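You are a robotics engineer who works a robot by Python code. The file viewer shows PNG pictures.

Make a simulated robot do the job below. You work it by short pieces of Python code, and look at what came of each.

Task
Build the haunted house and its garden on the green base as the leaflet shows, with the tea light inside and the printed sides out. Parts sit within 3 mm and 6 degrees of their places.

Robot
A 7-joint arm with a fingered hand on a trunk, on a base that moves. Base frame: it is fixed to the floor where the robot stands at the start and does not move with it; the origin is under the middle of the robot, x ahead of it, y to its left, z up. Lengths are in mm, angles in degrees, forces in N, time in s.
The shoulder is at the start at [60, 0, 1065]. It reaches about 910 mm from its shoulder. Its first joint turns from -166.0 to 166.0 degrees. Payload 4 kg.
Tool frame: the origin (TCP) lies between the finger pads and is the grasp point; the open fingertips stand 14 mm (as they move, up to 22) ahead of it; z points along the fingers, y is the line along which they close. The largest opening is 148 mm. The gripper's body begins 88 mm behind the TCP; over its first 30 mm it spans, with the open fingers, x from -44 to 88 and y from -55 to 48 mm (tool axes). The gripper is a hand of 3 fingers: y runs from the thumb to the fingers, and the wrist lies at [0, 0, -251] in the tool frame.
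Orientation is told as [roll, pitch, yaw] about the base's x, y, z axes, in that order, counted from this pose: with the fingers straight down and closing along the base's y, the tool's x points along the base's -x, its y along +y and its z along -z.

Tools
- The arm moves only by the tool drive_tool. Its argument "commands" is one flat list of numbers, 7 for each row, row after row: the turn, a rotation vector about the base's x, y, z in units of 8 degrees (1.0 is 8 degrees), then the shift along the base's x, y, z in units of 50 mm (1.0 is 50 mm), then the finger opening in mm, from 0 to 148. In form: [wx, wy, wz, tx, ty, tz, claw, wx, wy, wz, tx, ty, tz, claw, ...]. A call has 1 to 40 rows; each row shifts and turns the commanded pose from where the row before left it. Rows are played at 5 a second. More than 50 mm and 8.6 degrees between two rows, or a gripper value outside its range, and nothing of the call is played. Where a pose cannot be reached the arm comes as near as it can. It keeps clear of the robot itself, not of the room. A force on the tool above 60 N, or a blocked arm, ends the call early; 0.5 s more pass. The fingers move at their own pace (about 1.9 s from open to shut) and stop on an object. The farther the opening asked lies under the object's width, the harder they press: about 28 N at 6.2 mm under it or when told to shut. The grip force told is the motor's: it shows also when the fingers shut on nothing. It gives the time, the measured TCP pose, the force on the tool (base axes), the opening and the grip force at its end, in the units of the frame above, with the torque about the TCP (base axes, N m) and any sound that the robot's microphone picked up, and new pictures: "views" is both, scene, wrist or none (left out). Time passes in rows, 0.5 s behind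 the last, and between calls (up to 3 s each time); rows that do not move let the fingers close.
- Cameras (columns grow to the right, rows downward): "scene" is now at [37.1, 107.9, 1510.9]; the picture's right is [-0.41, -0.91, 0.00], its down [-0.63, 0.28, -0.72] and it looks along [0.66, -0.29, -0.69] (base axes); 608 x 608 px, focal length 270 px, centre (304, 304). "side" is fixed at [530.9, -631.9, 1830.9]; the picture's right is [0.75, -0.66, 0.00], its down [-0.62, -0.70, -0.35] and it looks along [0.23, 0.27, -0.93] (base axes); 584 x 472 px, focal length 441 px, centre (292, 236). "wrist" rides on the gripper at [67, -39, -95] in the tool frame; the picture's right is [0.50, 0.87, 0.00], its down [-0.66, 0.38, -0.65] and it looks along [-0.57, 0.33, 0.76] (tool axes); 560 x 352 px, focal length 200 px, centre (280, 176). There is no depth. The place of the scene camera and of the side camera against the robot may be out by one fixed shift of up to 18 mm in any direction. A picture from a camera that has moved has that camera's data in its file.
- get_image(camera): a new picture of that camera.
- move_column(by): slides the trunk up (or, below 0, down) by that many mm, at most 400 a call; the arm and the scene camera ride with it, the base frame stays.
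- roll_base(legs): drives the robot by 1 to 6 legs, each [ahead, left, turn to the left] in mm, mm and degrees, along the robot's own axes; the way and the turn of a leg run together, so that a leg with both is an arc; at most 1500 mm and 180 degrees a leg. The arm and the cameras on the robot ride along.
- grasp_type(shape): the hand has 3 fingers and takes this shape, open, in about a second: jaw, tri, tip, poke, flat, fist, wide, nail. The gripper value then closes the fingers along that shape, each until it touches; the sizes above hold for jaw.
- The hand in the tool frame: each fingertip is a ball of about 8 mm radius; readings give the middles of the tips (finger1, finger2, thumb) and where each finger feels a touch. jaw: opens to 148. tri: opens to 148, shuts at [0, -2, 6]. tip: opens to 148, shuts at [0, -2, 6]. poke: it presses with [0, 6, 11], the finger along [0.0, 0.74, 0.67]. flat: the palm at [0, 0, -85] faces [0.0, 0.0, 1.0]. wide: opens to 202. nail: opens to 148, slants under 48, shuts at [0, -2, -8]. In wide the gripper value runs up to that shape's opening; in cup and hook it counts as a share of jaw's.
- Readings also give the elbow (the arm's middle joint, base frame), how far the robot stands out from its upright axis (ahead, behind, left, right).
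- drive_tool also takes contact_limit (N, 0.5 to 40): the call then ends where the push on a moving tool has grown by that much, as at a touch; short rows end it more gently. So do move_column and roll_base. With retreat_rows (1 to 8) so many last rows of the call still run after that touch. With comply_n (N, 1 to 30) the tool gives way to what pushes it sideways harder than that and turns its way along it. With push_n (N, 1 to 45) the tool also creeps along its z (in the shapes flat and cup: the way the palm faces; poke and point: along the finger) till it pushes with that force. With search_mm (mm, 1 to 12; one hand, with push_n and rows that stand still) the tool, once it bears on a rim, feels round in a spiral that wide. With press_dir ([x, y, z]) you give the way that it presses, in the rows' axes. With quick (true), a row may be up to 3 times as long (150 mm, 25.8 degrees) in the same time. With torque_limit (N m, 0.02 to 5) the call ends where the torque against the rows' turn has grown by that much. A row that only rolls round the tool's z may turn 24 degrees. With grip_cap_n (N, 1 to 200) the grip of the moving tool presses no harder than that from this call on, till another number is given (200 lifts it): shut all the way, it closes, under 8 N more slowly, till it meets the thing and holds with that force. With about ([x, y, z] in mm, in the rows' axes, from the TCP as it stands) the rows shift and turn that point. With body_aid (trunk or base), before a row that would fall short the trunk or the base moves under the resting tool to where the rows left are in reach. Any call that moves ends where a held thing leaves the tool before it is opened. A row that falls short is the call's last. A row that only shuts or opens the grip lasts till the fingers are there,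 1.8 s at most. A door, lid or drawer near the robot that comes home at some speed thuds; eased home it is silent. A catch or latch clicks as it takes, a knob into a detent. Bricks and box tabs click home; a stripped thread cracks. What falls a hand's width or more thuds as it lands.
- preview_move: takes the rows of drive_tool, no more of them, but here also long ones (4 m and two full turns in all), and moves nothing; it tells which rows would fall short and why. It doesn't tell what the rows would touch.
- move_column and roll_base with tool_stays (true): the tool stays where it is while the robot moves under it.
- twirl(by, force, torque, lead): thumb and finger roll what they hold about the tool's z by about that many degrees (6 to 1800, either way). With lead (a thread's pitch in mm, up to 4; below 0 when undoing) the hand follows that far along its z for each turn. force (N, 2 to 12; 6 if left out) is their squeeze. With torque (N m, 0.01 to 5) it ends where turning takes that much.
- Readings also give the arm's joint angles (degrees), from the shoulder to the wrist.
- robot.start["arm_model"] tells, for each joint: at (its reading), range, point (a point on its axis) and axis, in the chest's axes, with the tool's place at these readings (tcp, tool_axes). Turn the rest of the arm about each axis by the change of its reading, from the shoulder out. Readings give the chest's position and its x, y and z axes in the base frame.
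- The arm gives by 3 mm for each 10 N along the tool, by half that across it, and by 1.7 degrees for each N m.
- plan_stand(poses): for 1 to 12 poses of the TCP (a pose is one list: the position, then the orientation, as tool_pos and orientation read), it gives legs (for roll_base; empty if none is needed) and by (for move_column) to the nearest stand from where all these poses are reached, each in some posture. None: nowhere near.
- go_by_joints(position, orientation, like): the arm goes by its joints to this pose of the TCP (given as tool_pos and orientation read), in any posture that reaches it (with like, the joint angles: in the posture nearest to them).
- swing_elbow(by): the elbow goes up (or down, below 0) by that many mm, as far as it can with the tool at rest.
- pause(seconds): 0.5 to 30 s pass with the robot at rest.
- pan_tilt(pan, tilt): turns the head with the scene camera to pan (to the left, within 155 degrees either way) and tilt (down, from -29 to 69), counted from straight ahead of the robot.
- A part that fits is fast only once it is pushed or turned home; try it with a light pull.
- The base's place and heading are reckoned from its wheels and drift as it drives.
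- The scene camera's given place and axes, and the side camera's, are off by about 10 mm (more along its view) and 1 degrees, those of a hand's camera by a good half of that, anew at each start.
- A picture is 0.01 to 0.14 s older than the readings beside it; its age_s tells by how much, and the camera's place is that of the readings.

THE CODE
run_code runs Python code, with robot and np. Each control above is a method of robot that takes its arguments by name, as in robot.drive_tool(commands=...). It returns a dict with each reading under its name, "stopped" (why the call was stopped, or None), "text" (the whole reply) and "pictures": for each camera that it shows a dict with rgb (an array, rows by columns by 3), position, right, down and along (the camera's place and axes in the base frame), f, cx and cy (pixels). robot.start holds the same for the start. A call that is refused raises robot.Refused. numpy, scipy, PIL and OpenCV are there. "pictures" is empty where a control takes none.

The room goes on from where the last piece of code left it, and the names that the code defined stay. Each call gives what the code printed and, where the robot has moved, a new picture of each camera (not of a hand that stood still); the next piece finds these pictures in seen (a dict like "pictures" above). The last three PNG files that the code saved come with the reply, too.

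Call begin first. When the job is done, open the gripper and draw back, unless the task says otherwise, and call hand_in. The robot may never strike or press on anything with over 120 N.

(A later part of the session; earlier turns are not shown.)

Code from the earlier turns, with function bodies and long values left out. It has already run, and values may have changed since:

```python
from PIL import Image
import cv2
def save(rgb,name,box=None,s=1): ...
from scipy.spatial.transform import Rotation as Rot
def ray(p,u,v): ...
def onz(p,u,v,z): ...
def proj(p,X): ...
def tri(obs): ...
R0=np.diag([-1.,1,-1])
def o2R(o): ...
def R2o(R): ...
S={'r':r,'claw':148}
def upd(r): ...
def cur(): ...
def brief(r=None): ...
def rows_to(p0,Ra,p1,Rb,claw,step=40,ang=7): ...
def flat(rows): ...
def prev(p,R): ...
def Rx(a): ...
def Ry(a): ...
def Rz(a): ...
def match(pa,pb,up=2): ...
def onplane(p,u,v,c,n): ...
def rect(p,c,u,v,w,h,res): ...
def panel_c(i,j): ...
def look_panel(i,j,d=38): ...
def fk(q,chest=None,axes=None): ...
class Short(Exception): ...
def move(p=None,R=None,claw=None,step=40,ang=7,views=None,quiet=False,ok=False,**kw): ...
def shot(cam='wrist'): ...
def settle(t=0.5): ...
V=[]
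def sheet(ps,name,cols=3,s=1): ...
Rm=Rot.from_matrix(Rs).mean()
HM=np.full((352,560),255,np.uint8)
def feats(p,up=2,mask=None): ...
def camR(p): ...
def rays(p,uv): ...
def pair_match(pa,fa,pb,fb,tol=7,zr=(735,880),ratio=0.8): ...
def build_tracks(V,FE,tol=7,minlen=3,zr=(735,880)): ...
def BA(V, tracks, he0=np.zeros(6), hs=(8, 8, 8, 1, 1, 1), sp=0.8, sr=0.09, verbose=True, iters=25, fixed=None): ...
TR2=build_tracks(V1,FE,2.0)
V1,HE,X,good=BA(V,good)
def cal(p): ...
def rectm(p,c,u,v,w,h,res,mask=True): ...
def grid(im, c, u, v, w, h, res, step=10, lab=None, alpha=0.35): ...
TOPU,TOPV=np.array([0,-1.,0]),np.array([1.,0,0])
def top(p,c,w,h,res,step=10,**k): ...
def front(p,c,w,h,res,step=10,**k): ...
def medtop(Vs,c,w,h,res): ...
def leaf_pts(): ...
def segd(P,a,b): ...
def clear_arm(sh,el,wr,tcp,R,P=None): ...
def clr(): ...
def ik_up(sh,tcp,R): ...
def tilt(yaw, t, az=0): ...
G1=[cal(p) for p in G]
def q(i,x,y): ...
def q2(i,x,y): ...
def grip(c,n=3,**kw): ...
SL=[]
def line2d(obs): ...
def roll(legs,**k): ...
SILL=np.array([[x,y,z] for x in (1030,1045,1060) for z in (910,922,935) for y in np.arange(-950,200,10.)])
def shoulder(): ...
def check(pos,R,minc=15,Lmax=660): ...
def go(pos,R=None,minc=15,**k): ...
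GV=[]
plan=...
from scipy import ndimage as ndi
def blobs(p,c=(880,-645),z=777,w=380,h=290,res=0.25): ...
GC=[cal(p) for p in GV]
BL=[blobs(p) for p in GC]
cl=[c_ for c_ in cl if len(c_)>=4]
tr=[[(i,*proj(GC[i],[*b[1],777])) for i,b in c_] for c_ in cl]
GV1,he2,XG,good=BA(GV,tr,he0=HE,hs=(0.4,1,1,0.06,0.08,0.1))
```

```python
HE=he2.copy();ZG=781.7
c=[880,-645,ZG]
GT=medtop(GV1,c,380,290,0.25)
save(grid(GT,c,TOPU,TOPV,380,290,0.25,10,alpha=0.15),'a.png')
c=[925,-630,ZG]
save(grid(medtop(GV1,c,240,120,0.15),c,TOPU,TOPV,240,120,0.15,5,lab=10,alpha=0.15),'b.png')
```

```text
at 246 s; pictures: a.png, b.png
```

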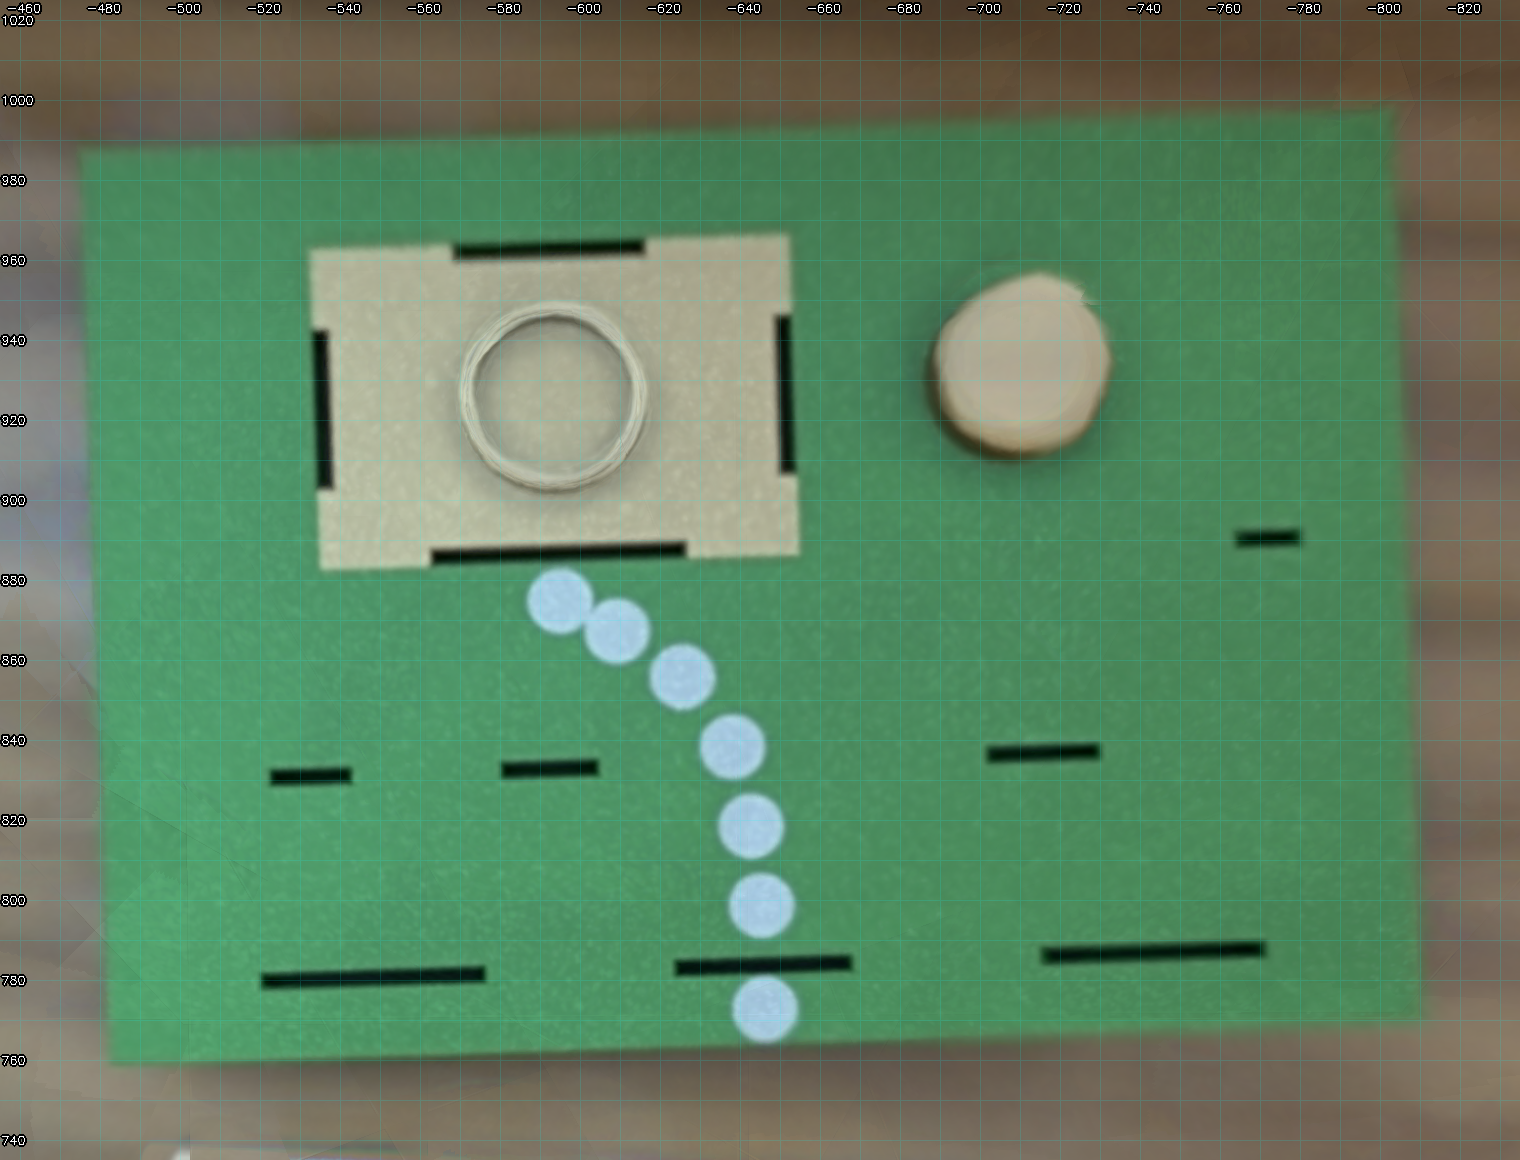

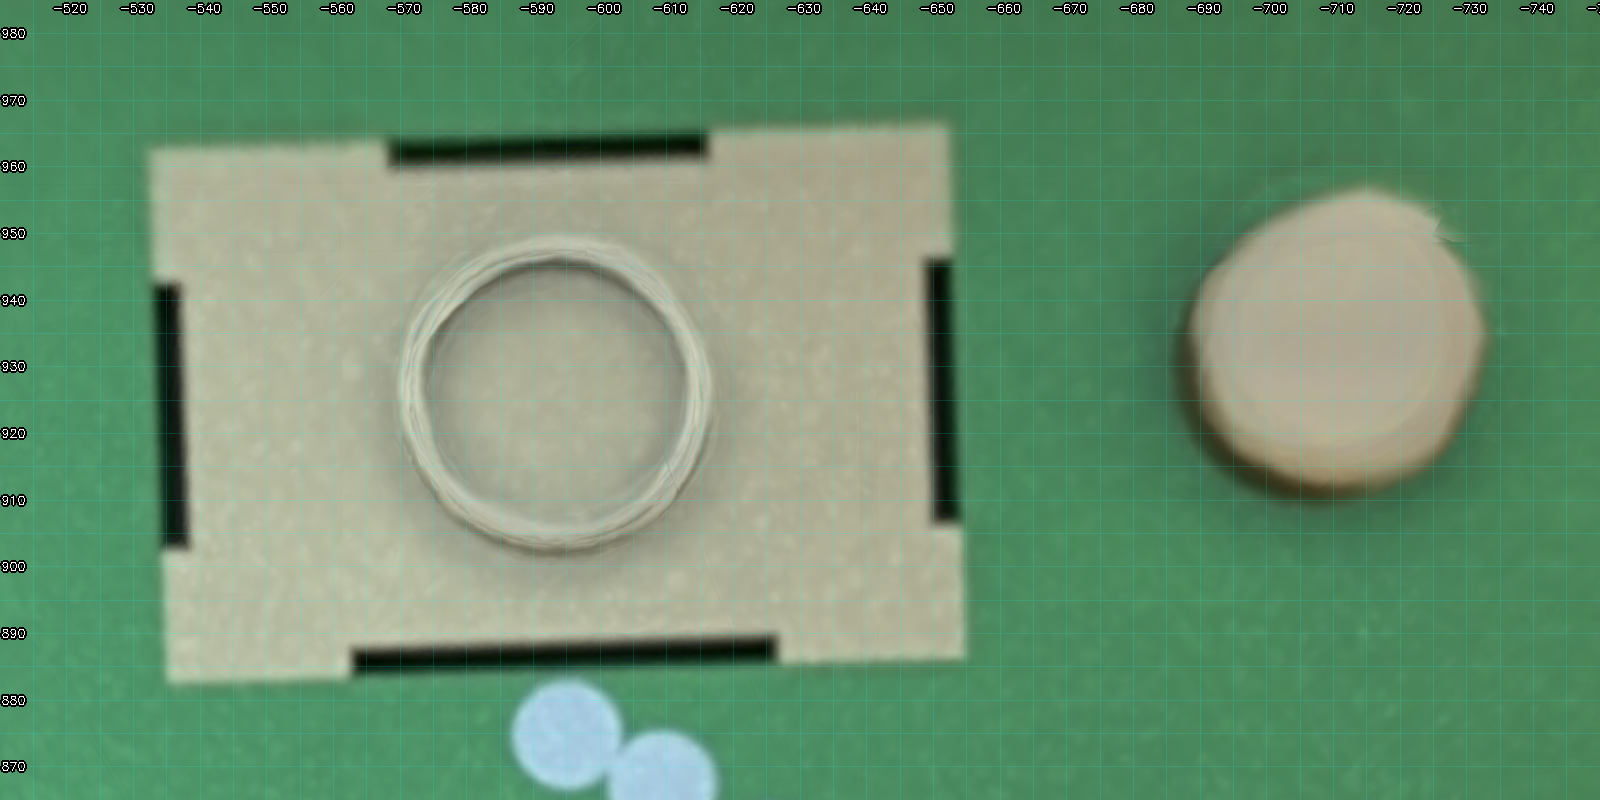

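```python
CN=np.array([67.2,-38.8,-94.6]);RN=Rm.as_matrix()
def toolcam():
    R=RN@Rot.from_rotvec(np.radians(HE[3:6])).as_matrix()
    return dict(position=CN+RN@HE[:3],right=R[:,0],down=R[:,1],along=R[:,2],f=199.6,cx=280.,cy=176.)
def handmask(tips,extra=1.5):
    m=np.full((352,560),255,np.uint8);tc=toolcam()
    for t in tips:
        t=np.array(t,float);r=np.hypot(t[0],t[1]);e=np.array([t[0]/r,t[1]/r,0])
        k=np.interp(r,[10,40,82],[1,0.75,0.0])
        J=[t,t+e*9*k+[0,0,-17],e*(r+29*k-2*(1-k))+[0,0,-38-(r>50)*(r-50)*0.1],e*33+[0,0,-88]]
        for a,b in zip(J[:-1],J[1:]):
            for s in np.linspace(0,1,14):
                X=a+(b-a)*s;d=X-tc['position'];z=d@tc['along']
                if z<15: continue
                uv=proj(tc,X);rad=(10.5+extra)*tc['f']/z*np.linalg.norm(d)/z*0.97
                cv2.circle(m,(int(uv[0]),int(uv[1])),int(rad),0,-1)
    m[335:]=0
    return m
def pmask(p):
    if 'mask' not in p: p['mask']=(HM if np.hypot(*p['tips'][2][:2])>78 else handmask(p['tips'])) if p['rgb'].shape[:2]==HM.shape else np.full(p['rgb'].shape[:2],255,np.uint8)
    return p['mask']
def seg_samples(segs,sp=2.0,end=1.0):
    P=[];T=[];I=[]
    for k,(a,b,n) in enumerate(segs):
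        a=np.asarray(a,float);b=np.asarray(b,float);L=np.linalg.norm(b-a)
        s=np.linspace(end/L,1-end/L,n) if n>1 else np.array([0.5])
        P.append(a+(b-a)*s[:,None]);T.append(np.tile((b-a)/L,(n,1)));I+= [k]*n
    return np.vstack(P),np.vstack(T),np.array(I)
def img_f(p):
    if 'imf' not in p: p['imf']=np.asarray(p['rgb']).astype(np.float32)
    return p['imf']
def measure(p,P,T,rng,thr=6):
    uv=proj(p,P);t=proj(p,P+T*0.5)-uv;t/=np.linalg.norm(t,axis=1,keepdims=True)+1e-9;n=np.c_[-t[:,1],t[:,0]]
    s=np.arange(-rng-1,rng+1.01,0.25);acc=0
    for o in (-0.7,0,0.7):
        Q=(uv[:,None]+t[:,None]*o+n[:,None]*s[None,:,None]-0.5).astype(np.float32)
        acc=acc+cv2.remap(img_f(p),Q[...,0],Q[...,1],cv2.INTER_CUBIC)/3
    g=np.linalg.norm(ndi.gaussian_filter1d(acc,2.0,axis=1,order=1),axis=2)*4
    w=np.exp(-0.5*(s/(0.9*rng))**2)
    pk=np.zeros_like(g,bool);pk[:,4:-4]=(g[:,4:-4]>=g[:,3:-5])&(g[:,4:-4]>g[:,5:-3])
    j=np.argmax(g*w*pk,1);i=np.arange(len(j));j=np.clip(j,1,len(s)-2)
    a,b,c=g[i,j-1],g[i,j],g[i,j+1];off=s[j]+0.25*np.clip(0.5*(a-c)/(a-2*b+c-1e-9),-1,1)
    m=pmask(p);H_,W_=m.shape
    ins=(uv[:,0]>3)&(uv[:,0]<W_-3)&(uv[:,1]>3)&(uv[:,1]<H_-3)&((P-p['position'])@p['along']>10)
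    ok=ins&(m[np.clip(uv[:,1].astype(int),0,H_-1),np.clip(uv[:,0].astype(int),0,W_-1)]>0)&(b>thr)&pk[i,j]
    return uv+n*off[:,None],n,ok,b
def fit(pics,model,x0,sig,rngs=(4,3,2,1.5,1.5),verbose=True,prior=None):
    # model(x,p,x_ref) -> P,T ; x_ref fixes the choice of edges
    x=np.array(x0,float);x0=x.copy() if prior is None else np.array(prior,float);sig=np.array(sig,float)
    for rng in rngs:
        M=[]
        for p in pics:
            P,T=model(x,p,x);M.append(measure(p,P,T,rng))
        xr=x.copy()
        def res(x):
            return np.concatenate([((proj(p,model(x,p,xr)[0])-q)*n).sum(1)[ok] for p,(q,n,ok,b) in zip(pics,M)])
        for it in range(4):
            r=res(x);sc=max(0.3,rng*0.22);w=1/(1+(r/sc)**2)/0.6**2
            J=np.array([(res(x+np.eye(len(x))[k]*1e-2)-r)/1e-2 for k in range(len(x))]).T
            Hh=J.T@(J*w[:,None])+np.diag(1/sig**2)
            x=x-np.linalg.solve(Hh,J.T@(w*r)+(x-x0)/sig**2)
    r=res(x);sd=np.sqrt(np.diag(np.linalg.inv(Hh)))
    fit.info=dict(n=len(r),inl=float((np.abs(r)<0.6).mean()) if len(r) else 0,med=float(np.median(np.abs(r))) if len(r) else 9,sd=sd)
    if verbose: print('fit',x,'sd',sd,'n',len(r),'inl %.2f med %.2f'%(fit.info['inl'],fit.info['med']))
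    return x
def overlay(p,Ps,s=4,pad=25,box=None,col=(255,0,255),size=None):
    uv=proj(p,np.vstack(Ps) if isinstance(Ps,list) else Ps);H_,W_=p['rgb'].shape[:2]
    if box is None: box=[max(0,int(uv[:,0].min()-pad)),max(0,int(uv[:,1].min()-pad)),min(W_,int(uv[:,0].max()+pad)),min(H_,int(uv[:,1].max()+pad))]
    if size: s=min(size[0]/(box[2]-box[0]),size[1]/(box[3]-box[1]))
    im=np.array(Image.fromarray(np.asarray(p['rgb']).astype(np.uint8)).crop(box).resize((int((box[2]-box[0])*s),int((box[3]-box[1])*s)),Image.BICUBIC))
    for u,v in uv: cv2.circle(im,(int(((u-box[0])*s-0.5)*16),int(((v-box[1])*s-0.5)*16)),16,col,-1,cv2.LINE_AA,4)
    if size:
        o=np.zeros((size[1],size[0],3),np.uint8);o[:im.shape[0],:im.shape[1]]=im[:size[1],:size[0]];im=o
    return im
TH=4.0
def plate_pts(poly,o,R,campos,use=None,ref=None,sp=2.5,th=None):
    # poly: (u,w) counter-clockwise seen from the print; plate axes R: x = away from the print side, y = left, z = up; u = -y
    th=TH if th is None else th
    rp,ro,rR=ref if ref is not None else (poly,o,R)
    c=rR.T@(np.asarray(campos)-ro);side=-1 if c[0]<0 else 1;segs=[]
    for k in range(len(poly)):
        if use is not None and k not in use: continue
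        a,b=np.array(poly[k],float),np.array(poly[(k+1)%len(poly)],float);ra,rb=np.array(rp[k],float),np.array(rp[(k+1)%len(poly)],float)
        L=np.linalg.norm(rb-ra)
        if L<3: continue
        nrm=np.array([rb[1]-ra[1],ra[0]-rb[0]]);vis=nrm@(np.array([-c[1],c[2]])-ra)>0
        d=(-side if vis else side)*th/2
        segs.append((o+R@[d,-a[0],a[1]],o+R@[d,-b[0],b[1]],max(1,int(L/sp))))
    P,T,I=seg_samples(segs,end=1.3)
    return P,T
def wallpoly(W,Hh,tw=30,tt=7):
    return [(-W/2,0),(W/2,0),(W/2,Hh),(tw/2,Hh),(tw/2-1,Hh+tt),(-tw/2+1,Hh+tt),(-tw/2,Hh),(-W/2,Hh)]
def gablepoly(W,h0,Hh): return [(-W/2,0),(W/2,0),(W/2,h0),(0,Hh),(-W/2,h0)]
V1,_,XV,good=BA(V,good_V:=[g for g in TR2],he0=HE,hs=(.01,.01,.01,.001,.001,.001))
ims=[]
def mk(polyf):
    def m(x,p,xr):
        f=lambda x:(polyf(*x[6:]),np.array([x[0],x[1],x[2]]),Rz(x[3])@Ry(x[4]))
        return plate_pts(*f(x),p['position'],ref=f(xr),th=x[5])
    return m
for name,x0,pf,idx in (('front',[829,12,776,-1,0,4,120,70,30,7],wallpoly,[1,3,4,8,9,12,15,17,19]),('sideB',[827,-108,776,-1,0,4,72,70,30,7],wallpoly,[3,4,5,7,8,10,12,14,17,18,19]),
                   ('gable1',[826,-214,776,-1,0,4,100,12,62],gablepoly,[4,5,6,7,10,11,12,14,17,18]),('gable2',[770,-307,776,-1,0,4,100,12,62],gablepoly,[0,5,6,15,16,19])):
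    m=mk(pf);print(name);x=fit([V1[i] for i in idx],m,x0,[3,3,2,2,2,1]+[3]*(len(x0)-6))
    ims+=[overlay(V1[i],m(x,V1[i],x)[0],size=(400,300),pad=10) for i in idx[1:5]]
sheet(ims,'a.png',4)
```

```text
tracks 628 obs 2647 median px 0.26 he [-0.87  0.18 -2.65 -0.75  0.47 -0.04] sd [0.01 0.01 0.01 0.   0.   0.  ] pose corr [0.52 0.56 0.46 0.05 0.04 0.04] last step 0.0
front
fit [828.35  12.37 777.01  -1.03  -0.09   3.85 119.08  70.6   30.26   7.47] sd [0.07 0.06 0.16 0.05 0.08 0.11 0.14 0.25 0.31 0.16] n 1301 inl 0.93 med 0.13
sideB
fit [ 826.35 -107.77  776.72   -1.13   -0.21    3.7    70.32   70.99   30.39    7.44] sd [0.08 0.04 0.21 0.08 0.09 0.14 0.1  0.33 0.28 0.18] n 1188 inl 0.93 med 0.15
gable1
fit [ 824.33 -212.51  777.48   -0.95   -0.1     4.21   98.58   10.85   60.58] sd [0.06 0.07 0.21 0.06 0.13 0.12 0.26 0.32 0.36] n 972 inl 0.96 med 0.12
gable2
fit [ 767.7  -306.27  777.67   -0.86    0.31    3.94   98.72   10.8    59.94] sd [0.23 0.12 0.36 0.13 0.61 0.46 0.36 0.59 0.58] n 517 inl 0.96 med 0.13
at 246 s; pictures: a.png
```

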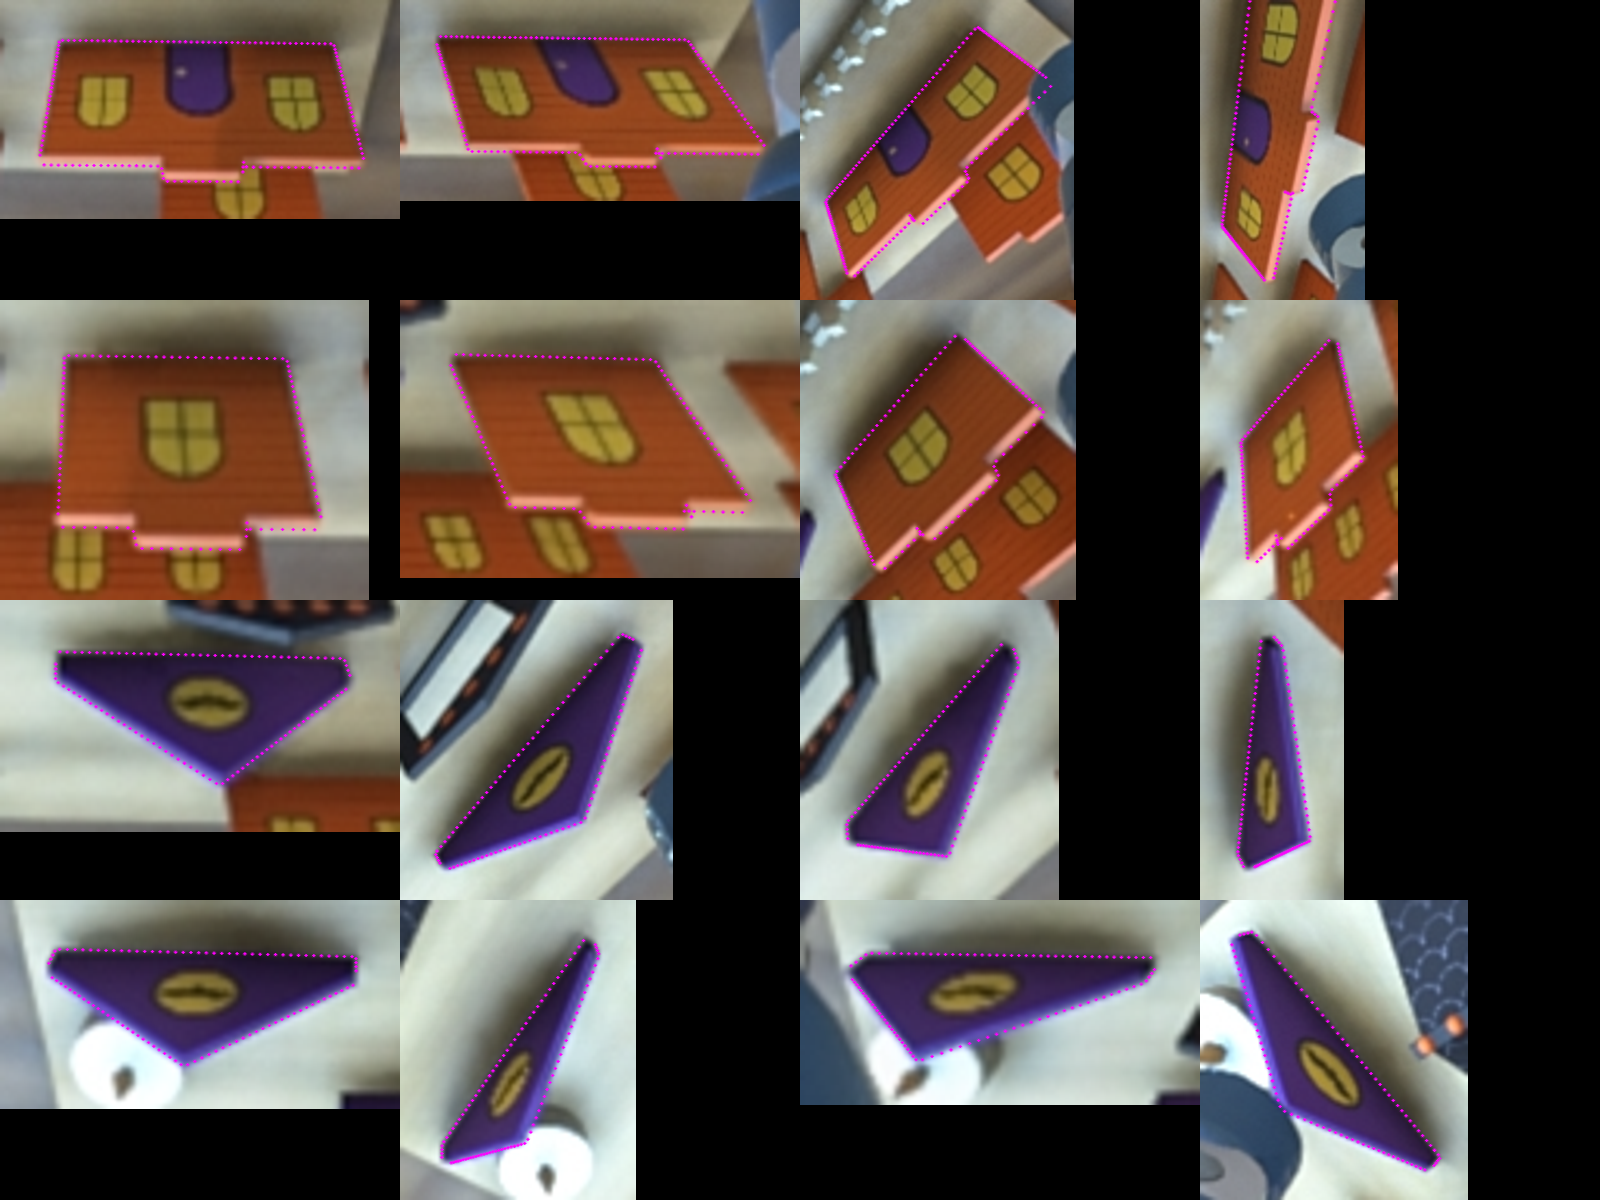

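```python
GAM=2.2
def img_f(p):
    if p.get('gam')!=GAM:
        p['imf']=((np.asarray(p['rgb']).astype(np.float32)/255)**GAM*255).astype(np.float32);p['gam']=GAM
    return p['imf']
_measure=measure
def measure(p,P,T,rng,thr=1.5): return _measure(p,P,T,rng,thr)
for name,x0,pf,idx in (('front',[829,12,776,-1,0,4,120,70,30,7],wallpoly,[1,3,4,8,9,12,15,17,19]),('sideB',[827,-108,776,-1,0,4,72,70,30,7],wallpoly,[3,4,5,7,8,10,12,14,17,18,19]),
                   ('gable1',[824.5,-213,776,-1,0,4,100,12,62],gablepoly,[4,5,6,7,10,11,12,14,17,18])):
    m=mk(pf);print(name);x=fit([V1[i] for i in idx],m,x0,[3,3,2,2,2,1]+[3]*(len(x0)-6))
def circ(c,r,R=np.eye(3),a0=0,a1=360,n=48):
    a=np.radians(np.linspace(a0,a1,n,endpoint=(a1-a0)<360))
    return np.asarray(c,float)+r*np.c_[np.cos(a),np.sin(a),0*a]@R.T,np.c_[-np.sin(a),np.cos(a),0*a]@R.T
def cat_(*L): return np.vstack([l[0] for l in L]),np.vstack([l[1] for l in L])
def cyl_pts(o,r,h,campos,R=np.eye(3),ref=None,rin=None,top=True,bottom=True):
    ro,rR=ref if ref is not None else (o,R)
    c=rR.T@(np.asarray(campos)-ro);az=np.degrees(np.arctan2(c[1],c[0]));d=np.hypot(c[0],c[1]);L=[]
    o=np.asarray(o,float)
    if top: L.append(circ(o+R[:,2]*h,r,R))
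    if rin: L.append(circ(o+R[:,2]*h,rin,R,n=36))
    rr=round(r/3)*3
    if d>rr*1.5:
        c2=R.T@(np.asarray(campos)-o);az2=np.degrees(np.arctan2(c2[1],c2[0]));ha=np.degrees(np.arccos(min(r/np.hypot(c2[0],c2[1]),1)))
        if bottom: L.append(circ(o,r,R,az2-ha+5,az2+ha-5,20))
        for s in (-1,1):
            e=R@[np.cos(np.radians(az2+s*ha)),np.sin(np.radians(az2+s*ha)),0]*r
            L.append(seg_samples([(o+e,o+e+R[:,2]*h,10)])[:2])
    return cat_(*L)
def mcyl(x,p,xr): return cyl_pts(x[:3],x[3],x[4],p['position'],ref=(xr[:3],np.eye(3)))
def mtube(x,p,xr): return cyl_pts(x[:3],x[3],x[4],p['position'],ref=(xr[:3],np.eye(3)),rin=x[5])
ims=[]
def tryfit(name,m,x0,sig,pics,show=4,**k):
    print(name,end=' ');x=fit(pics,m,x0,sig,**k)
    ims.extend([overlay(p,m(x,p,x)[0],size=(400,300),pad=10) for p in pics[:show]]);return x
tl=tryfit('tea',mcyl,[802,-336,776.5,19,17],[4,4,.5,2,3],[V1[11],V1[12],G1[2],G1[3],SL[1],V1[6],V1[10]])
pt=tryfit('purple',mtube,[712,-194,776.5,19,45,15],[4,4,.5,2,6,2],[V1[i] for i in (4,13,7,17,5,6,10,11,12,14,18,19)],rngs=(6,4,3,2,1.5,1.5))
ot=tryfit('orange',mtube,[567,5,776.5,24,80,20],[4,4,.5,2,9,2],[V1[i] for i in (2,13,15,17,12,16)],rngs=(8,6,4,3,2,1.5,1.5))
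peg=tryfit('peg',mcyl,[929,-708,ZG,20,10],[4,4,.2,2,4],[GV1[i] for i in (6,7,2,12,0,1,5,8,9,10,11,14)],rngs=(5,4,3,2,1.5,1.5))
sheet(ims,'a.png',4)
```

```text
front
fit [828.33  12.34 776.58  -0.99  -0.02   3.85 119.81  70.7   30.55   7.53] sd [0.07 0.05 0.16 0.04 0.08 0.11 0.14 0.25 0.31 0.16] n 1298 inl 0.91 med 0.13
sideB
fit [ 826.34 -107.76  776.59   -1.18   -0.2     3.73   70.85   70.78   30.41    7.45] sd [0.08 0.04 0.22 0.08 0.1  0.14 0.11 0.34 0.3  0.18] n 1203 inl 0.90 med 0.14
gable1
fit [ 824.36 -212.61  776.8    -1.05    0.01    4.05   99.56   11.72   61.66] sd [0.06 0.07 0.22 0.06 0.13 0.13 0.25 0.32 0.37] n 969 inl 0.95 med 0.10
tea fit [ 801.45 -334.68  777.27   18.5    17.2 ] sd [0.06 0.08 0.25 0.05 0.28] n 577 inl 0.73 med 0.36
purple fit [ 711.3  -194.12  775.24   16.69   47.8    16.69] sd [0.03 0.03 0.36 0.03 0.37 0.04] n 1379 inl 0.84 med 0.14
orange fit [567.76   4.14 775.53  21.71  79.49  21.7 ] sd [0.05 0.06 0.31 0.05 0.31 0.06] n 706 inl 0.83 med 0.19
peg fit [ 929.76 -706.24  781.6    20.43    8.75] sd [0.05 0.06 0.12 0.04 0.15] n 1021 inl 0.77 med 0.30
at 246 s; pictures: a.png
```

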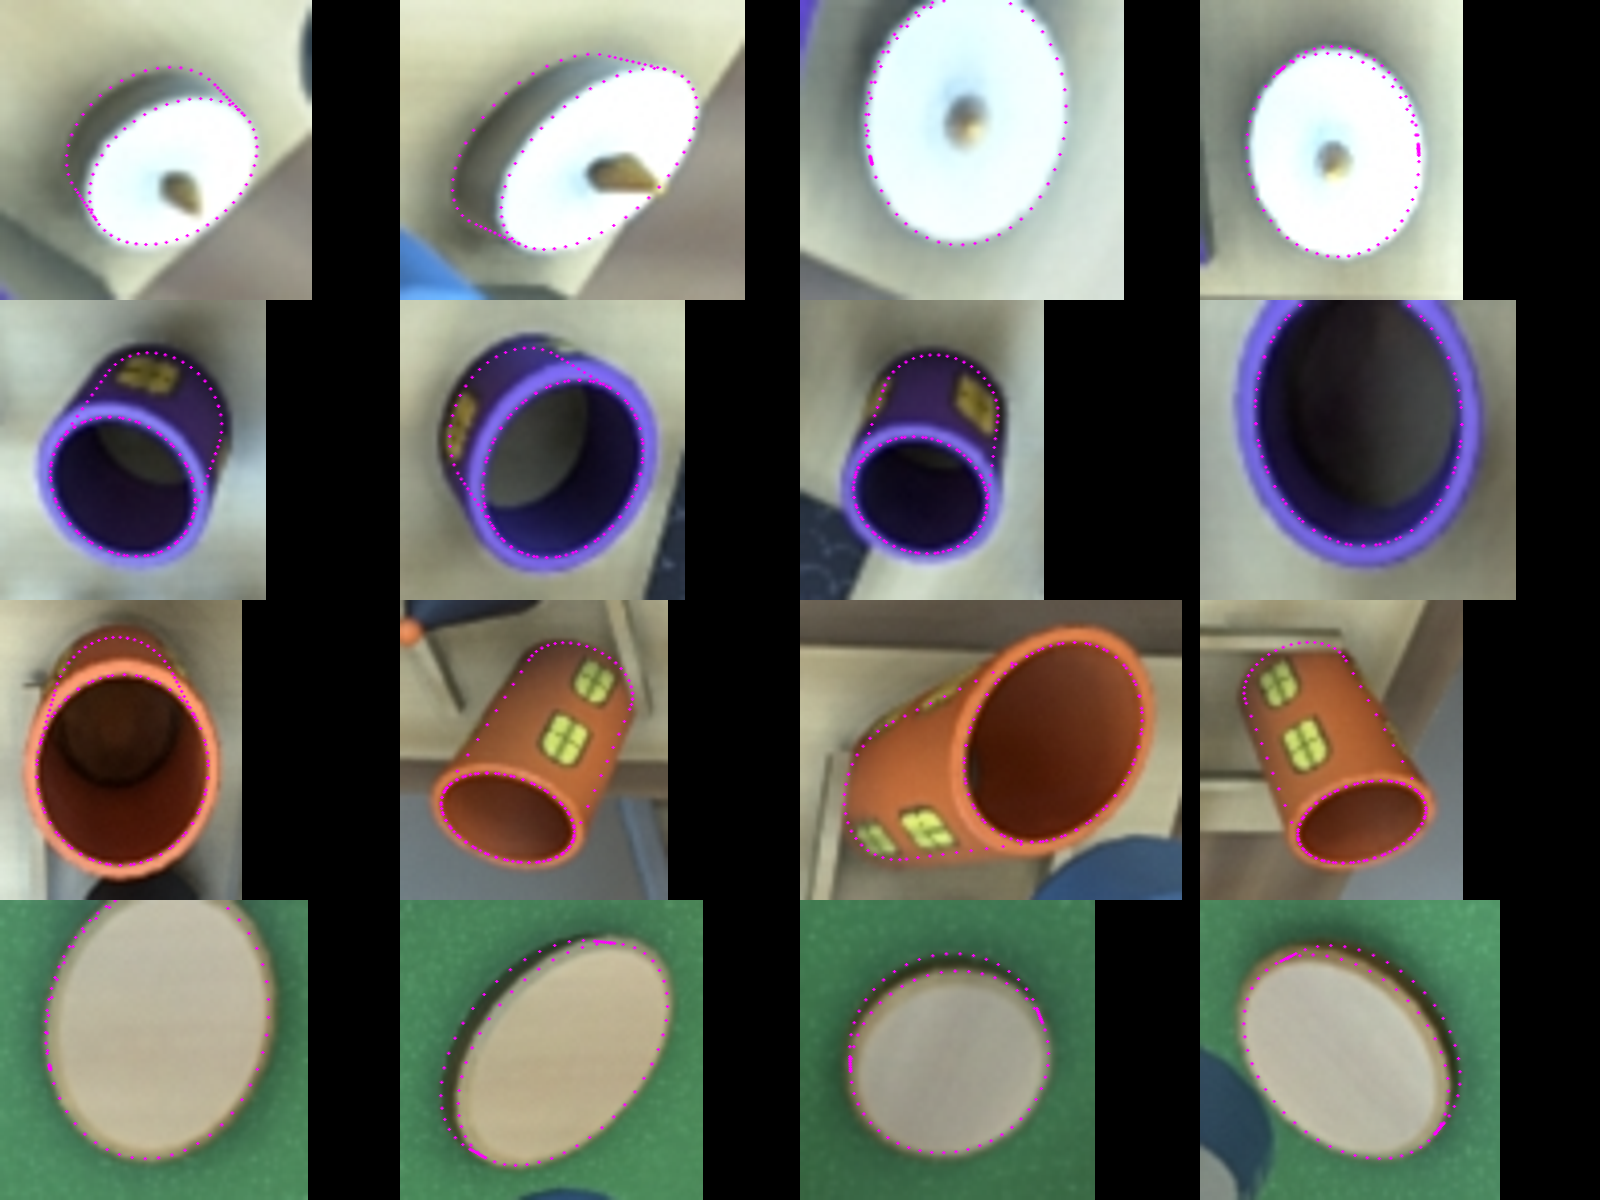

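```python
def rect_pts(o,R,L,W,sp=2.5):
    # rectangle, length L along local y, width W along local x
    c=[np.asarray(o,float)+R@[sx*W/2,sy*L/2,0] for sx,sy in ((-1,-1),(1,-1),(1,1),(-1,1))]
    nL=max(2,int(L/sp));nW=max(2,int(W/sp))
    return seg_samples([(c[0],c[1],nW),(c[1],c[2],nL),(c[2],c[3],nW),(c[3],c[0],nL)],end=1.3)[:2]
SL0=dict(back=(962.9,-592.2,48.5,0),sideR=(926.4,-651.4,40.5,90),sideL=(922.6,-535.6,40.5,90),tree=(890.35,-771.9,16.5,0),front=(886.6,-594.9,64.5,0),pumpkin=(836.7,-715.7,28.5,0),cat=(832.7,-592.5,24.5,0),tomb=(830.8,-532.7,20.5,0),fenceR=(786.9,-743.4,56.5,0),gate=(783.6,-645.9,44.5,0),fenceL=(780.5,-548.3,56.5,0))
SF={}
for k,(x,y,L,a) in SL0.items():
    print(k,end=' ')
    SF[k]=fit(GV1,lambda x,p,xr:rect_pts([x[0],x[1],ZG],Rz(x[2]),x[3],x[4]),[x,y,1.95+a,L,4.5],[2,2,2,2,1],rngs=(2,1.5,1.5))
GO=np.r_[np.mean([SF[k][:2] for k in('back','front','sideL','sideR')],0),ZG]
d=SF['fenceL'][:2]-SF['fenceR'][:2];GA=np.degrees(np.arctan2(-d[0],d[1]));print(GO,GA)
for k in SF: print(k,Rz(-GA)[:2,:2]@(SF[k][:2]-GO[:2]))
def mring(x,p,xr): return cat_(circ(x[:3],x[3]),circ(x[:3],x[4]))
ims=[]
rg=tryfit('ring',mring,[924.6,-593.5,ZG+3,20,23],[2,2,2,2,2],[GV1[i] for i in (5,6,7,1,0,8,12,13,10,9)],rngs=(2,1.5,1.5))
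print(Rz(-GA)[:2,:2]@(rg[:2]-GO[:2]),Rz(-GA)[:2,:2]@(peg[:2]-GO[:2]))
sheet(ims,'a.png',4)
```

```text
back fit [ 962.43 -592.21    1.57   48.82    4.69] sd [0.04 0.11 0.17 0.21 0.08] n 444 inl 1.00 med 0.09
sideR fit [ 926.3  -651.27   91.92   40.58    4.69] sd [0.1  0.03 0.15 0.19 0.06] n 502 inl 1.00 med 0.08
sideL fit [ 922.53 -535.71   91.87   40.54    4.71] sd [0.1  0.03 0.16 0.19 0.07] n 381 inl 1.00 med 0.06
tree fit [ 890.37 -772.02    1.39   16.98    4.65] sd [0.07 0.15 0.76 0.3  0.14] n 175 inl 1.00 med 0.08
front fit [ 886.68 -594.71    1.76   64.62    4.58] sd [0.03 0.09 0.08 0.18 0.05] n 694 inl 0.97 med 0.08
pumpkin fit [ 836.7  -715.94    1.81   28.97    4.56] sd [0.04 0.11 0.28 0.21 0.08] n 336 inl 1.00 med 0.07
cat fit [ 832.72 -592.49    1.82   24.85    4.54] sd [0.04 0.09 0.32 0.17 0.08] n 277 inl 1.00 med 0.07
tomb fit [ 830.81 -532.74    1.61   20.9     4.56] sd [0.05 0.1  0.46 0.2  0.1 ] n 203 inl 1.00 med 0.07
fenceR fit [ 786.9  -743.48    1.85   56.8     4.75] sd [0.03 0.13 0.1  0.25 0.06] n 501 inl 1.00 med 0.07
gate fit [ 783.61 -645.86    1.82   44.9     4.54] sd [0.03 0.09 0.12 0.18 0.06] n 455 inl 0.94 med 0.09
fenceL fit [ 780.49 -548.32    1.81   56.74    4.53] sd [0.03 0.1  0.09 0.2  0.05] n 490 inl 1.00 med 0.08
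[ 924.48 -593.48  781.7 ] 1.8809257098494807
back [37.96  0.02]
sideR [ -0.08 -57.82]
sideL [-0.06 57.8 ]
tree [ -39.96 -177.32]
front [-37.82   0.01]
pumpkin [ -91.76 -119.52]
cat [-91.68   4.  ]
tomb [-91.63  63.78]
fenceR [-142.43 -145.41]
gate [-142.52  -47.74]
fenceL [-142.43   49.85]
ring fit [ 924.45 -593.47  785.81   19.83   22.71] sd [0.03 0.03 0.07 0.03 0.03] n 955 inl 0.99 med 0.11
[-0.04  0.  ] [   1.57 -112.88]
at 246 s; pictures: a.png
```

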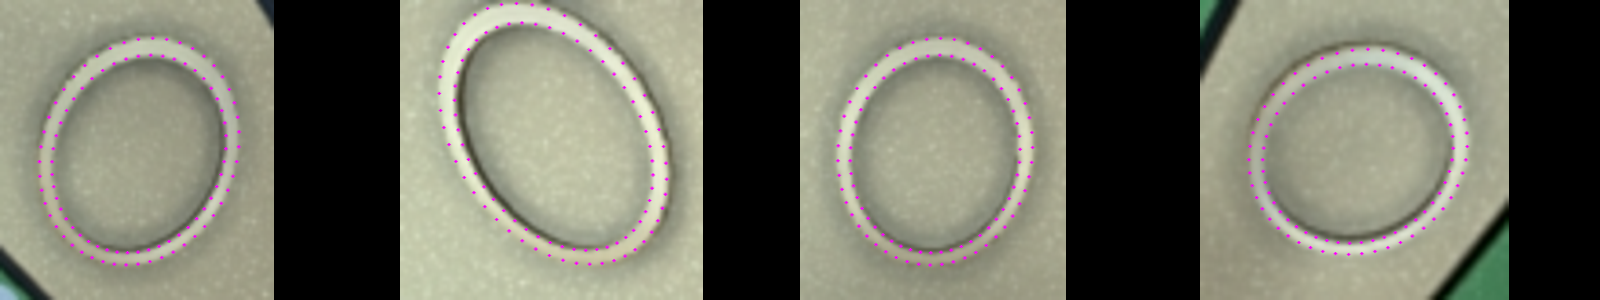

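```python
SLOT=dict(back=(38,0,48.7,0),front=(-38,0,64.7,0),sideL=(0,58,40.7,90),sideR=(0,-58,40.7,90),tree=(-40,-178,16.8,0),pumpkin=(-92,-120,28.8,0),cat=(-92,4,24.8,0),tomb=(-92,64,20.8,0),fenceL=(-143,50,56.8,0),fenceR=(-143,-146,56.8,0),gate=(-143,-48,44.8,0))
def toG(X): return (Rz(-GA)@(np.array([X[0],X[1],ZG])-GO))[:2]/0.9963
STONES=[toG(x) for x in ([855.78,-625.62],[838.27,-638.15],[818.47,-642.78],[798.66,-645.4],[772.79,-646.21],[874.7,-595.0],[867.2,-609.3])]
FILLED=set()
def gmodel_local():
    L=[rect_pts([x,y,0],Rz(a),Ln_,4.6) for k,(x,y,Ln_,a) in SLOT.items() if k not in FILLED]
    L+=[circ([s[0],s[1],0],8.0,n=18) for s in STONES]
    if 'front' not in FILLED and 'tea' not in FILLED: L+=[circ([0,0,4],19.9,n=30),circ([0,0,4],22.8,n=30)]
    return cat_(*L)
def rigid(PT):
    def m(x,p,xr):
        R=Rz(x[3]);return PT[0]@R.T+x[:3],PT[1]@R.T
    return m
def coarse(pics,m,x0,rng=10,step=1.0,angs=(0,),ia=3):
    best=(-1,None);d=np.arange(-rng,rng+.01,step)
    for p in pics:
        if 'gx' not in p:
            f=cv2.GaussianBlur(np.asarray(p['rgb']).astype(np.float32),(0,0),0.8);p['gx']=cv2.Sobel(f,cv2.CV_32F,1,0)/8;p['gy']=cv2.Sobel(f,cv2.CV_32F,0,1)/8
    D=np.array([[a,b,0] for a in d for b in d])
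    for an in angs:
        x=np.array(x0,float);x[ia]+=an;sc=np.zeros(len(D))
        for p in pics:
            P,T=m(x,p,x);uv=proj(p,P);t=proj(p,P+T*.5)-uv;t/=np.linalg.norm(t,axis=1,keepdims=True)+1e-9
            Q=(proj(p,P[None]+D[:,None])-0.5).astype(np.float32)
            gx=cv2.remap(p['gx'],Q[...,0],Q[...,1],cv2.INTER_LINEAR);gy=cv2.remap(p['gy'],Q[...,0],Q[...,1],cv2.INTER_LINEAR)
            mk_=cv2.remap(pmask(p),Q[...,0],Q[...,1],cv2.INTER_NEAREST)>0
            g=np.linalg.norm(-gx*t[None,:,1,None]+gy*t[None,:,0,None],axis=2)
            sc+=(np.minimum(g,25)*mk_).sum(1)
        j=sc.argmax()
        if sc[j]>best[0]: x[:2]+=D[j,:2];best=(sc[j],x)
    return best[1]
def locG(pics,x0=None,rng=10,zs=0.7,verbose=True):
    m=rigid(gmodel_local());x0=np.array(S['G'] if x0 is None else x0,float);x0[2]=ZG
    x=coarse(pics,m,x0,rng,angs=(-1,0,1)) if rng else x0
    return fit(pics,m,x,[3,3,zs,1],rngs=(2.5,2,1.5,1.5),verbose=verbose)
S['G']=locG(GV1,np.r_[GO,GA],rng=3,zs=3);ZG=S['G'][2]
for p in GC[:6]: locG([p],rng=3)
print('G in the tray survey frame');GinT=locG(G1[1:],rng=8)
# remaining plates in tray
ims=[]
def mplate(poly,use=None):
    def m(x,p,xr):
        f=lambda x:(poly,np.array(x[:3]),Rz(x[3])@Ry(x[4])@Rx(x[5]))
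        return plate_pts(*f(x),p['position'],ref=f(xr),use=use)
    return m
ZT=776.5
PW=wallpoly(120,70.5,30.5,7.5);PS=wallpoly(71,70.5,30.5,7.5);PG=gablepoly(100,12,62)
TP={}
for name,x0,poly,idx in (('front',[828.3,12.3],PW,[1,3,4,8,9,12]),('sideB',[826.3,-107.8],PS,[3,4,5,7,8,10,12,14,17]),('back',[881,-140],PW,[5,6,7,10,17,18]),('sideA',[884,35],PS,[9,8,3,18]),('gable1',[824.3,-212.6],PG,[4,5,6,7,10,11,12]),('gable2',[767.7,-306.3],PG,[0,5,6,15,16,19])):
    m=mplate(poly);pics=[V1[i] for i in idx];x=coarse(pics,m,x0+[ZT,-1,0,0],rng=6)
    TP[name]=tryfit(name,m,x,[3,3,.3,1,.3,.1],pics,show=2)
sheet(ims,'a.png',4)
```

```text
fit [ 924.81 -593.43  781.51    1.87] sd [0.01 0.02 0.02 0.01] n 6810 inl 0.96 med 0.14
fit [ 924.84 -593.13  781.06    1.86] sd [0.04 0.07 0.12 0.03] n 561 inl 0.99 med 0.06
fit [ 924.81 -593.8   781.26    1.84] sd [0.04 0.06 0.12 0.04] n 397 inl 1.00 med 0.07
fit [ 923.62 -593.33  780.84    1.91] sd [0.09 0.06 0.16 0.05] n 166 inl 1.00 med 0.08
fit [ 924.88 -593.25  781.43    1.86] sd [0.1  0.07 0.23 0.04] n 180 inl 0.99 med 0.11
fit [ 924.06 -594.11  780.52    1.82] sd [0.04 0.07 0.11 0.03] n 544 inl 0.99 med 0.09
fit [ 924.4  -594.01  780.52    1.79] sd [0.04 0.06 0.1  0.03] n 536 inl 0.99 med 0.06
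G in the tray survey frame
fit [ 925.28 -593.58  781.04    1.83] sd [0.07 0.21 0.2  0.05] n 1635 inl 0.77 med 0.26
front fit [828.38  12.38 776.58  -0.95  -0.01   0.04] sd [0.06 0.08 0.08 0.05 0.06 0.07] n 861 inl 0.92 med 0.14
sideB fit [ 826.39 -107.74  776.5    -1.25   -0.16    0.01] sd [0.07 0.06 0.1  0.09 0.07 0.07] n 971 inl 0.90 med 0.16
back fit [ 880.92 -138.61  776.72   -1.22   -0.52   -0.06] sd [0.11 0.07 0.14 0.08 0.09 0.07] n 680 inl 0.85 med 0.18
sideA fit [883.62  31.46 776.41  -0.96   0.13   0.03] sd [0.15 0.11 0.18 0.22 0.13 0.09] n 356 inl 0.84 med 0.15
gable1 fit [ 824.45 -212.66  776.44   -1.1    -0.12   -0.01] sd [0.06 0.09 0.09 0.07 0.1  0.09] n 726 inl 0.95 med 0.13
gable2 fit [ 767.91 -306.25  776.6    -0.83   -0.28    0.  ] sd [0.12 0.11 0.19 0.12 0.15 0.09] n 532 inl 0.97 med 0.11
at 246 s; pictures: a.png
```

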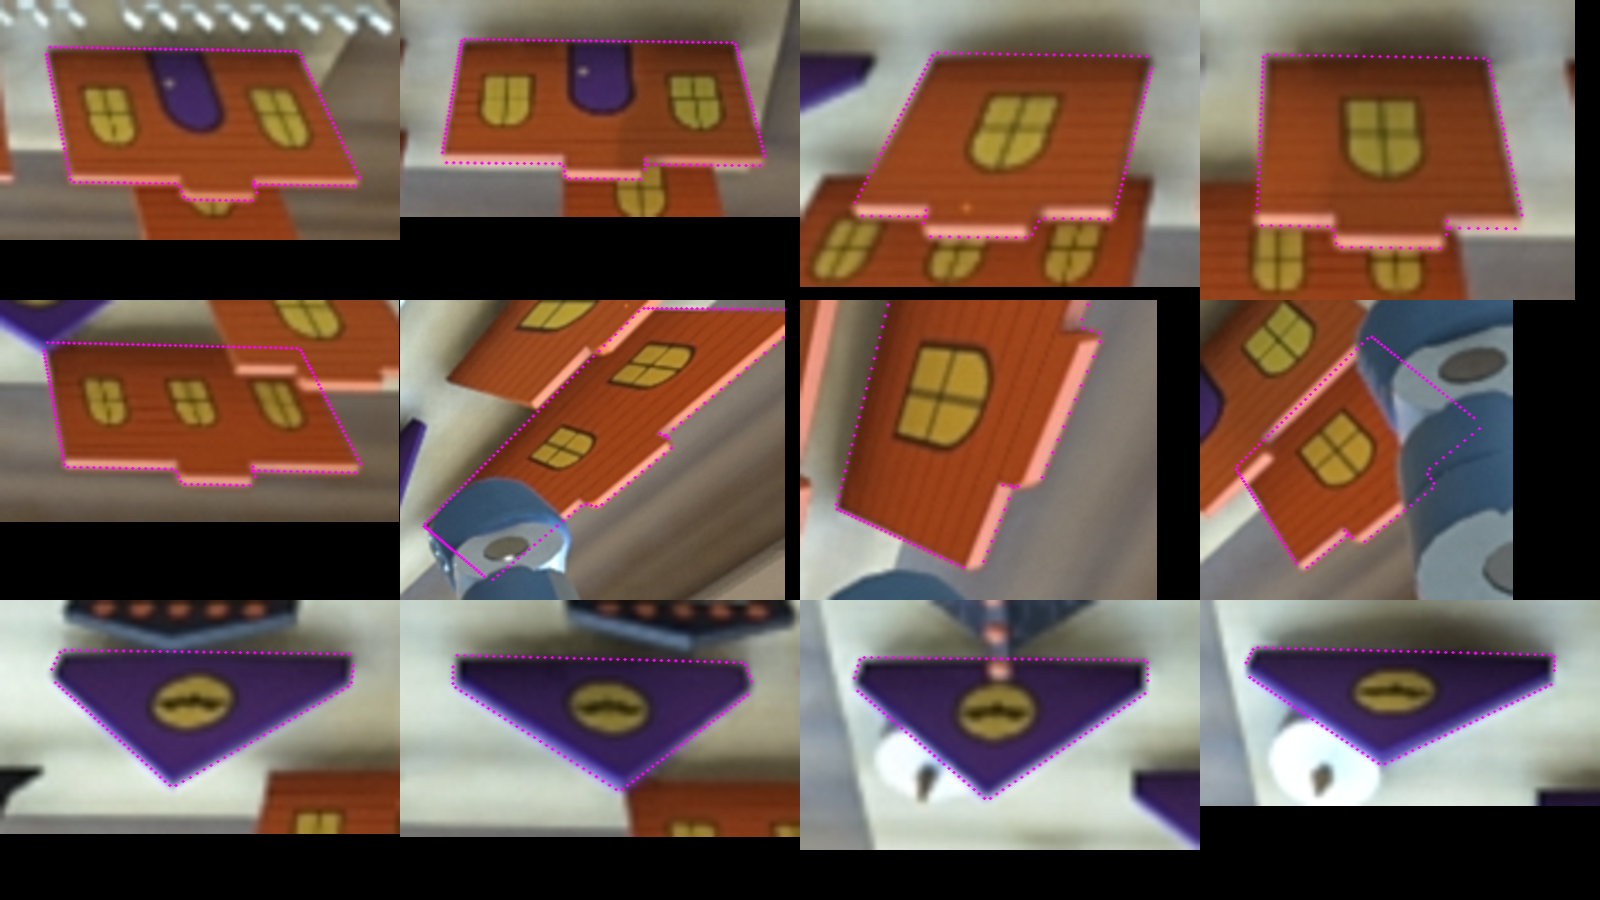

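```python
from matplotlib.path import Path as MPath
```

```text
Traceback (most recent call last):
  File "code38", line 2, in <module>
    from matplotlib.path import Path as MPath
ModuleNotFoundError: No module named 'matplotlib'
at 246 s; pictures: none, as the robot has not moved
```

```python
def poly_cloud(poly,o,R,sp=2.5):
    a=np.array(poly,np.float32);g=np.array([(u,w) for u in np.arange(a[:,0].min(),a[:,0].max()+.1,sp) for w in np.arange(a[:,1].min(),a[:,1].max()+.1,sp) if cv2.pointPolygonTest(a,(float(u),float(w)),False)>=0])
    e=np.vstack([a[k]+(a[(k+1)%len(a)]-a[k])*np.linspace(0,1,30)[:,None] for k in range(len(a))]);g=np.vstack([g,e])
    return np.vstack([np.c_[np.full(len(g),d),-g[:,0],g[:,1]] for d in(-2,2)])@R.T+o
def cyl_cloud(o,r,h,r2=None):
    r2=r if r2 is None else r2
    return np.vstack([circ(np.array(o)+[0,0,z],r+(r2-r)*z/h,n=40)[0] for z in np.linspace(0,h,max(2,int(h/3)))])
def box(W,H): return [(-W/2,0),(W/2,0),(W/2,H),(-W/2,H)]
# map frame = frame of the tray survey
OB={}
for k,poly in (('front',PW),('back',PW),('sideA',PS),('sideB',PS),('gable1',PG),('gable2',PG)): OB[k]=poly_cloud(poly,TP[k][:3],Rz(-1))
for k,(x,y,poly) in dict(tree=(879,-299,[(-15,0),(15,0),(6,15),(6,50),(27,72),(27,110),(-27,110),(-27,68),(-6,45),(-6,15)]),gate=(770.5,-202,[(-31,0),(31,0),(31,54),(0,65),(-31,54)]),fenceA=(773,27,box(112,37)),fenceB=(771.5,-96,box(112,37)),tomb=(719.5,54,box(34,44)),cat=(718.5,-5,box(33,50)),pumpkin=(717.5,-71,box(47,38))).items():
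    OB[k]=poly_cloud(poly,np.array([x,y,ZT]),Rz(-1))
OB['purple']=cyl_cloud([711.3,-194.1,ZT],20,47);OB['orange']=cyl_cloud([567.8,4.1,ZT],25,79);OB['cone']=cyl_cloud([637,19,ZT],26,70,3);OB['disc']=cyl_cloud([582,-300,ZT],32,24)
OB['tea']=cyl_cloud([801.45,-334.7,ZT],19,17)
OB['roof']=np.array([[x,-297+u,ZT+66-abs(u)] for x in np.arange(638,714,3.) for u in np.arange(-60,60.1,2.5)])
S['D']=np.zeros(3)   # map -> odometry: turn about (850,-400), then shift
DC=np.array([850,-400,0.])
def m2o(X): return (np.asarray(X,float)-DC)@Rz(S['D'][2]).T+DC+[S['D'][0],S['D'][1],0]
def o2m(X): return (np.asarray(X,float)-DC-[S['D'][0],S['D'][1],0])@Rz(S['D'][2])+DC
def setD(Xm,am,Xo,ao=None):
    if ao is not None: S['D'][2]=ao-am
    S['D'][:2]+=(np.asarray(Xo,float)[:3]-m2o(np.asarray(Xm)[:3]))[:2]
    print('drift',S['D'])
GM=np.array([925.2,-593.5,ZG,1.85])
def Gnow(): return np.r_[m2o(GM[:3]),GM[3]+S['D'][2]]
def finger_chain(op,k_):
    r=8+op/2;a=np.radians([30,150,270][k_]);e=np.array([np.cos(a),np.sin(a),0]);k=np.interp(r,[10,40,82],[1,0.75,0.0])
    return [e*r+[0,0,6],e*(r+9*k)+[0,0,-12],e*(r+29*k)+[0,0,-38-max(0,r-50)*0.1],e*33+[0,0,-88]]
def fclear(pos,R,op,skip=(),show=True):
    out={}
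    for k,P in OB.items():
        if k in skip: continue
        Q=(m2o(P)-pos)@R
        if np.linalg.norm(Q,axis=1).min()>150: continue
        d=[]
        for f in range(3):
            J=finger_chain(op,f)
            for i,(a,b) in enumerate(zip(J[:-1],J[1:])): d.append(segd(Q,a,b)[0].min()-(9 if i==0 else 10))
        d.append(segd(Q,np.array([0,0,-125.]),np.array([0,0,-140.]))[0].min()-48);d.append(segd(Q,np.array([67,-39,-100.]),np.array([72,-42,-108.]))[0].min()-22)
        out[k]=round(float(min(d)),1)
    out=dict(sorted(out.items(),key=lambda t:t[1])[:4])
    if show: print('finger clearance',out)
    return out
setD(GM,GM[3],S['G'],S['G'][3])
def stand(x,y,head=-1.0):
    t=m2o([x,y,0]);c=np.array(S['r']['chest position']);ax=S['r']['chest axes'][0];h=np.degrees(np.arctan2(ax[1],ax[0]))
    d=Rz(-h)@(t-c);dh=head+S['D'][2]-h
    return roll([[float(d[0]),float(d[1]),float(dh) if abs(dh)>0.6 else 0.]])
go([830,-590,930],tilt(-37,0))
stand(231,-590)
tp=m2o([801.45,-334.7,ZT+13.5+6])
for yaw in (-30,-37,-45): fclear(tp,tilt(yaw,0),46,skip=('tea',))
go([820,-450,930],claw=46);go(tp+[0,0,110]);settle();p1=cal(shot());print(clr(),S['r']['joint angles'])
ims=[];x=tryfit('tea',mcyl,np.r_[m2o([801.45,-334.7,ZT]),18.6,17.3],[4,4,.3,.1,.1],[p1])
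im=p1['rgb'].copy();im[pmask(p1)==0]//=2;save(im,'b.png',None,2)
sheet(ims,'a.png',1)
```

```text
drift [-0.46  0.04  0.02]
base [230.7, -587.8, -0.6] chest [229.9, -590.2, 1150.1] t 248.6 None [706.0, 329.0, 330.0, 288.0]
finger clearance {'gable2': -3.4, 'tree': 15.8, 'gate': 44.2, 'roof': 44.5}
finger clearance {'gable2': 2.3, 'tree': 18.9, 'roof': 39.7, 'gate': 41.9}
finger clearance {'gable2': 1.4, 'tree': 24.2, 'roof': 36.0, 'gable1': 40.1}
{'upper': 263, 'fore': 175, 'hand': 139, 'cam': 139} [-30.6, 53.3, -5.2, 73.7, 5.2, 53.4, -29.1]
tea fit [ 802.31 -334.31  776.5    18.59   17.31] sd [0.17 0.11 0.29 0.07 0.1 ] n 85 inl 0.86 med 0.14
at 252 s; pictures: scene, wrist, side, b.png, a.png
```

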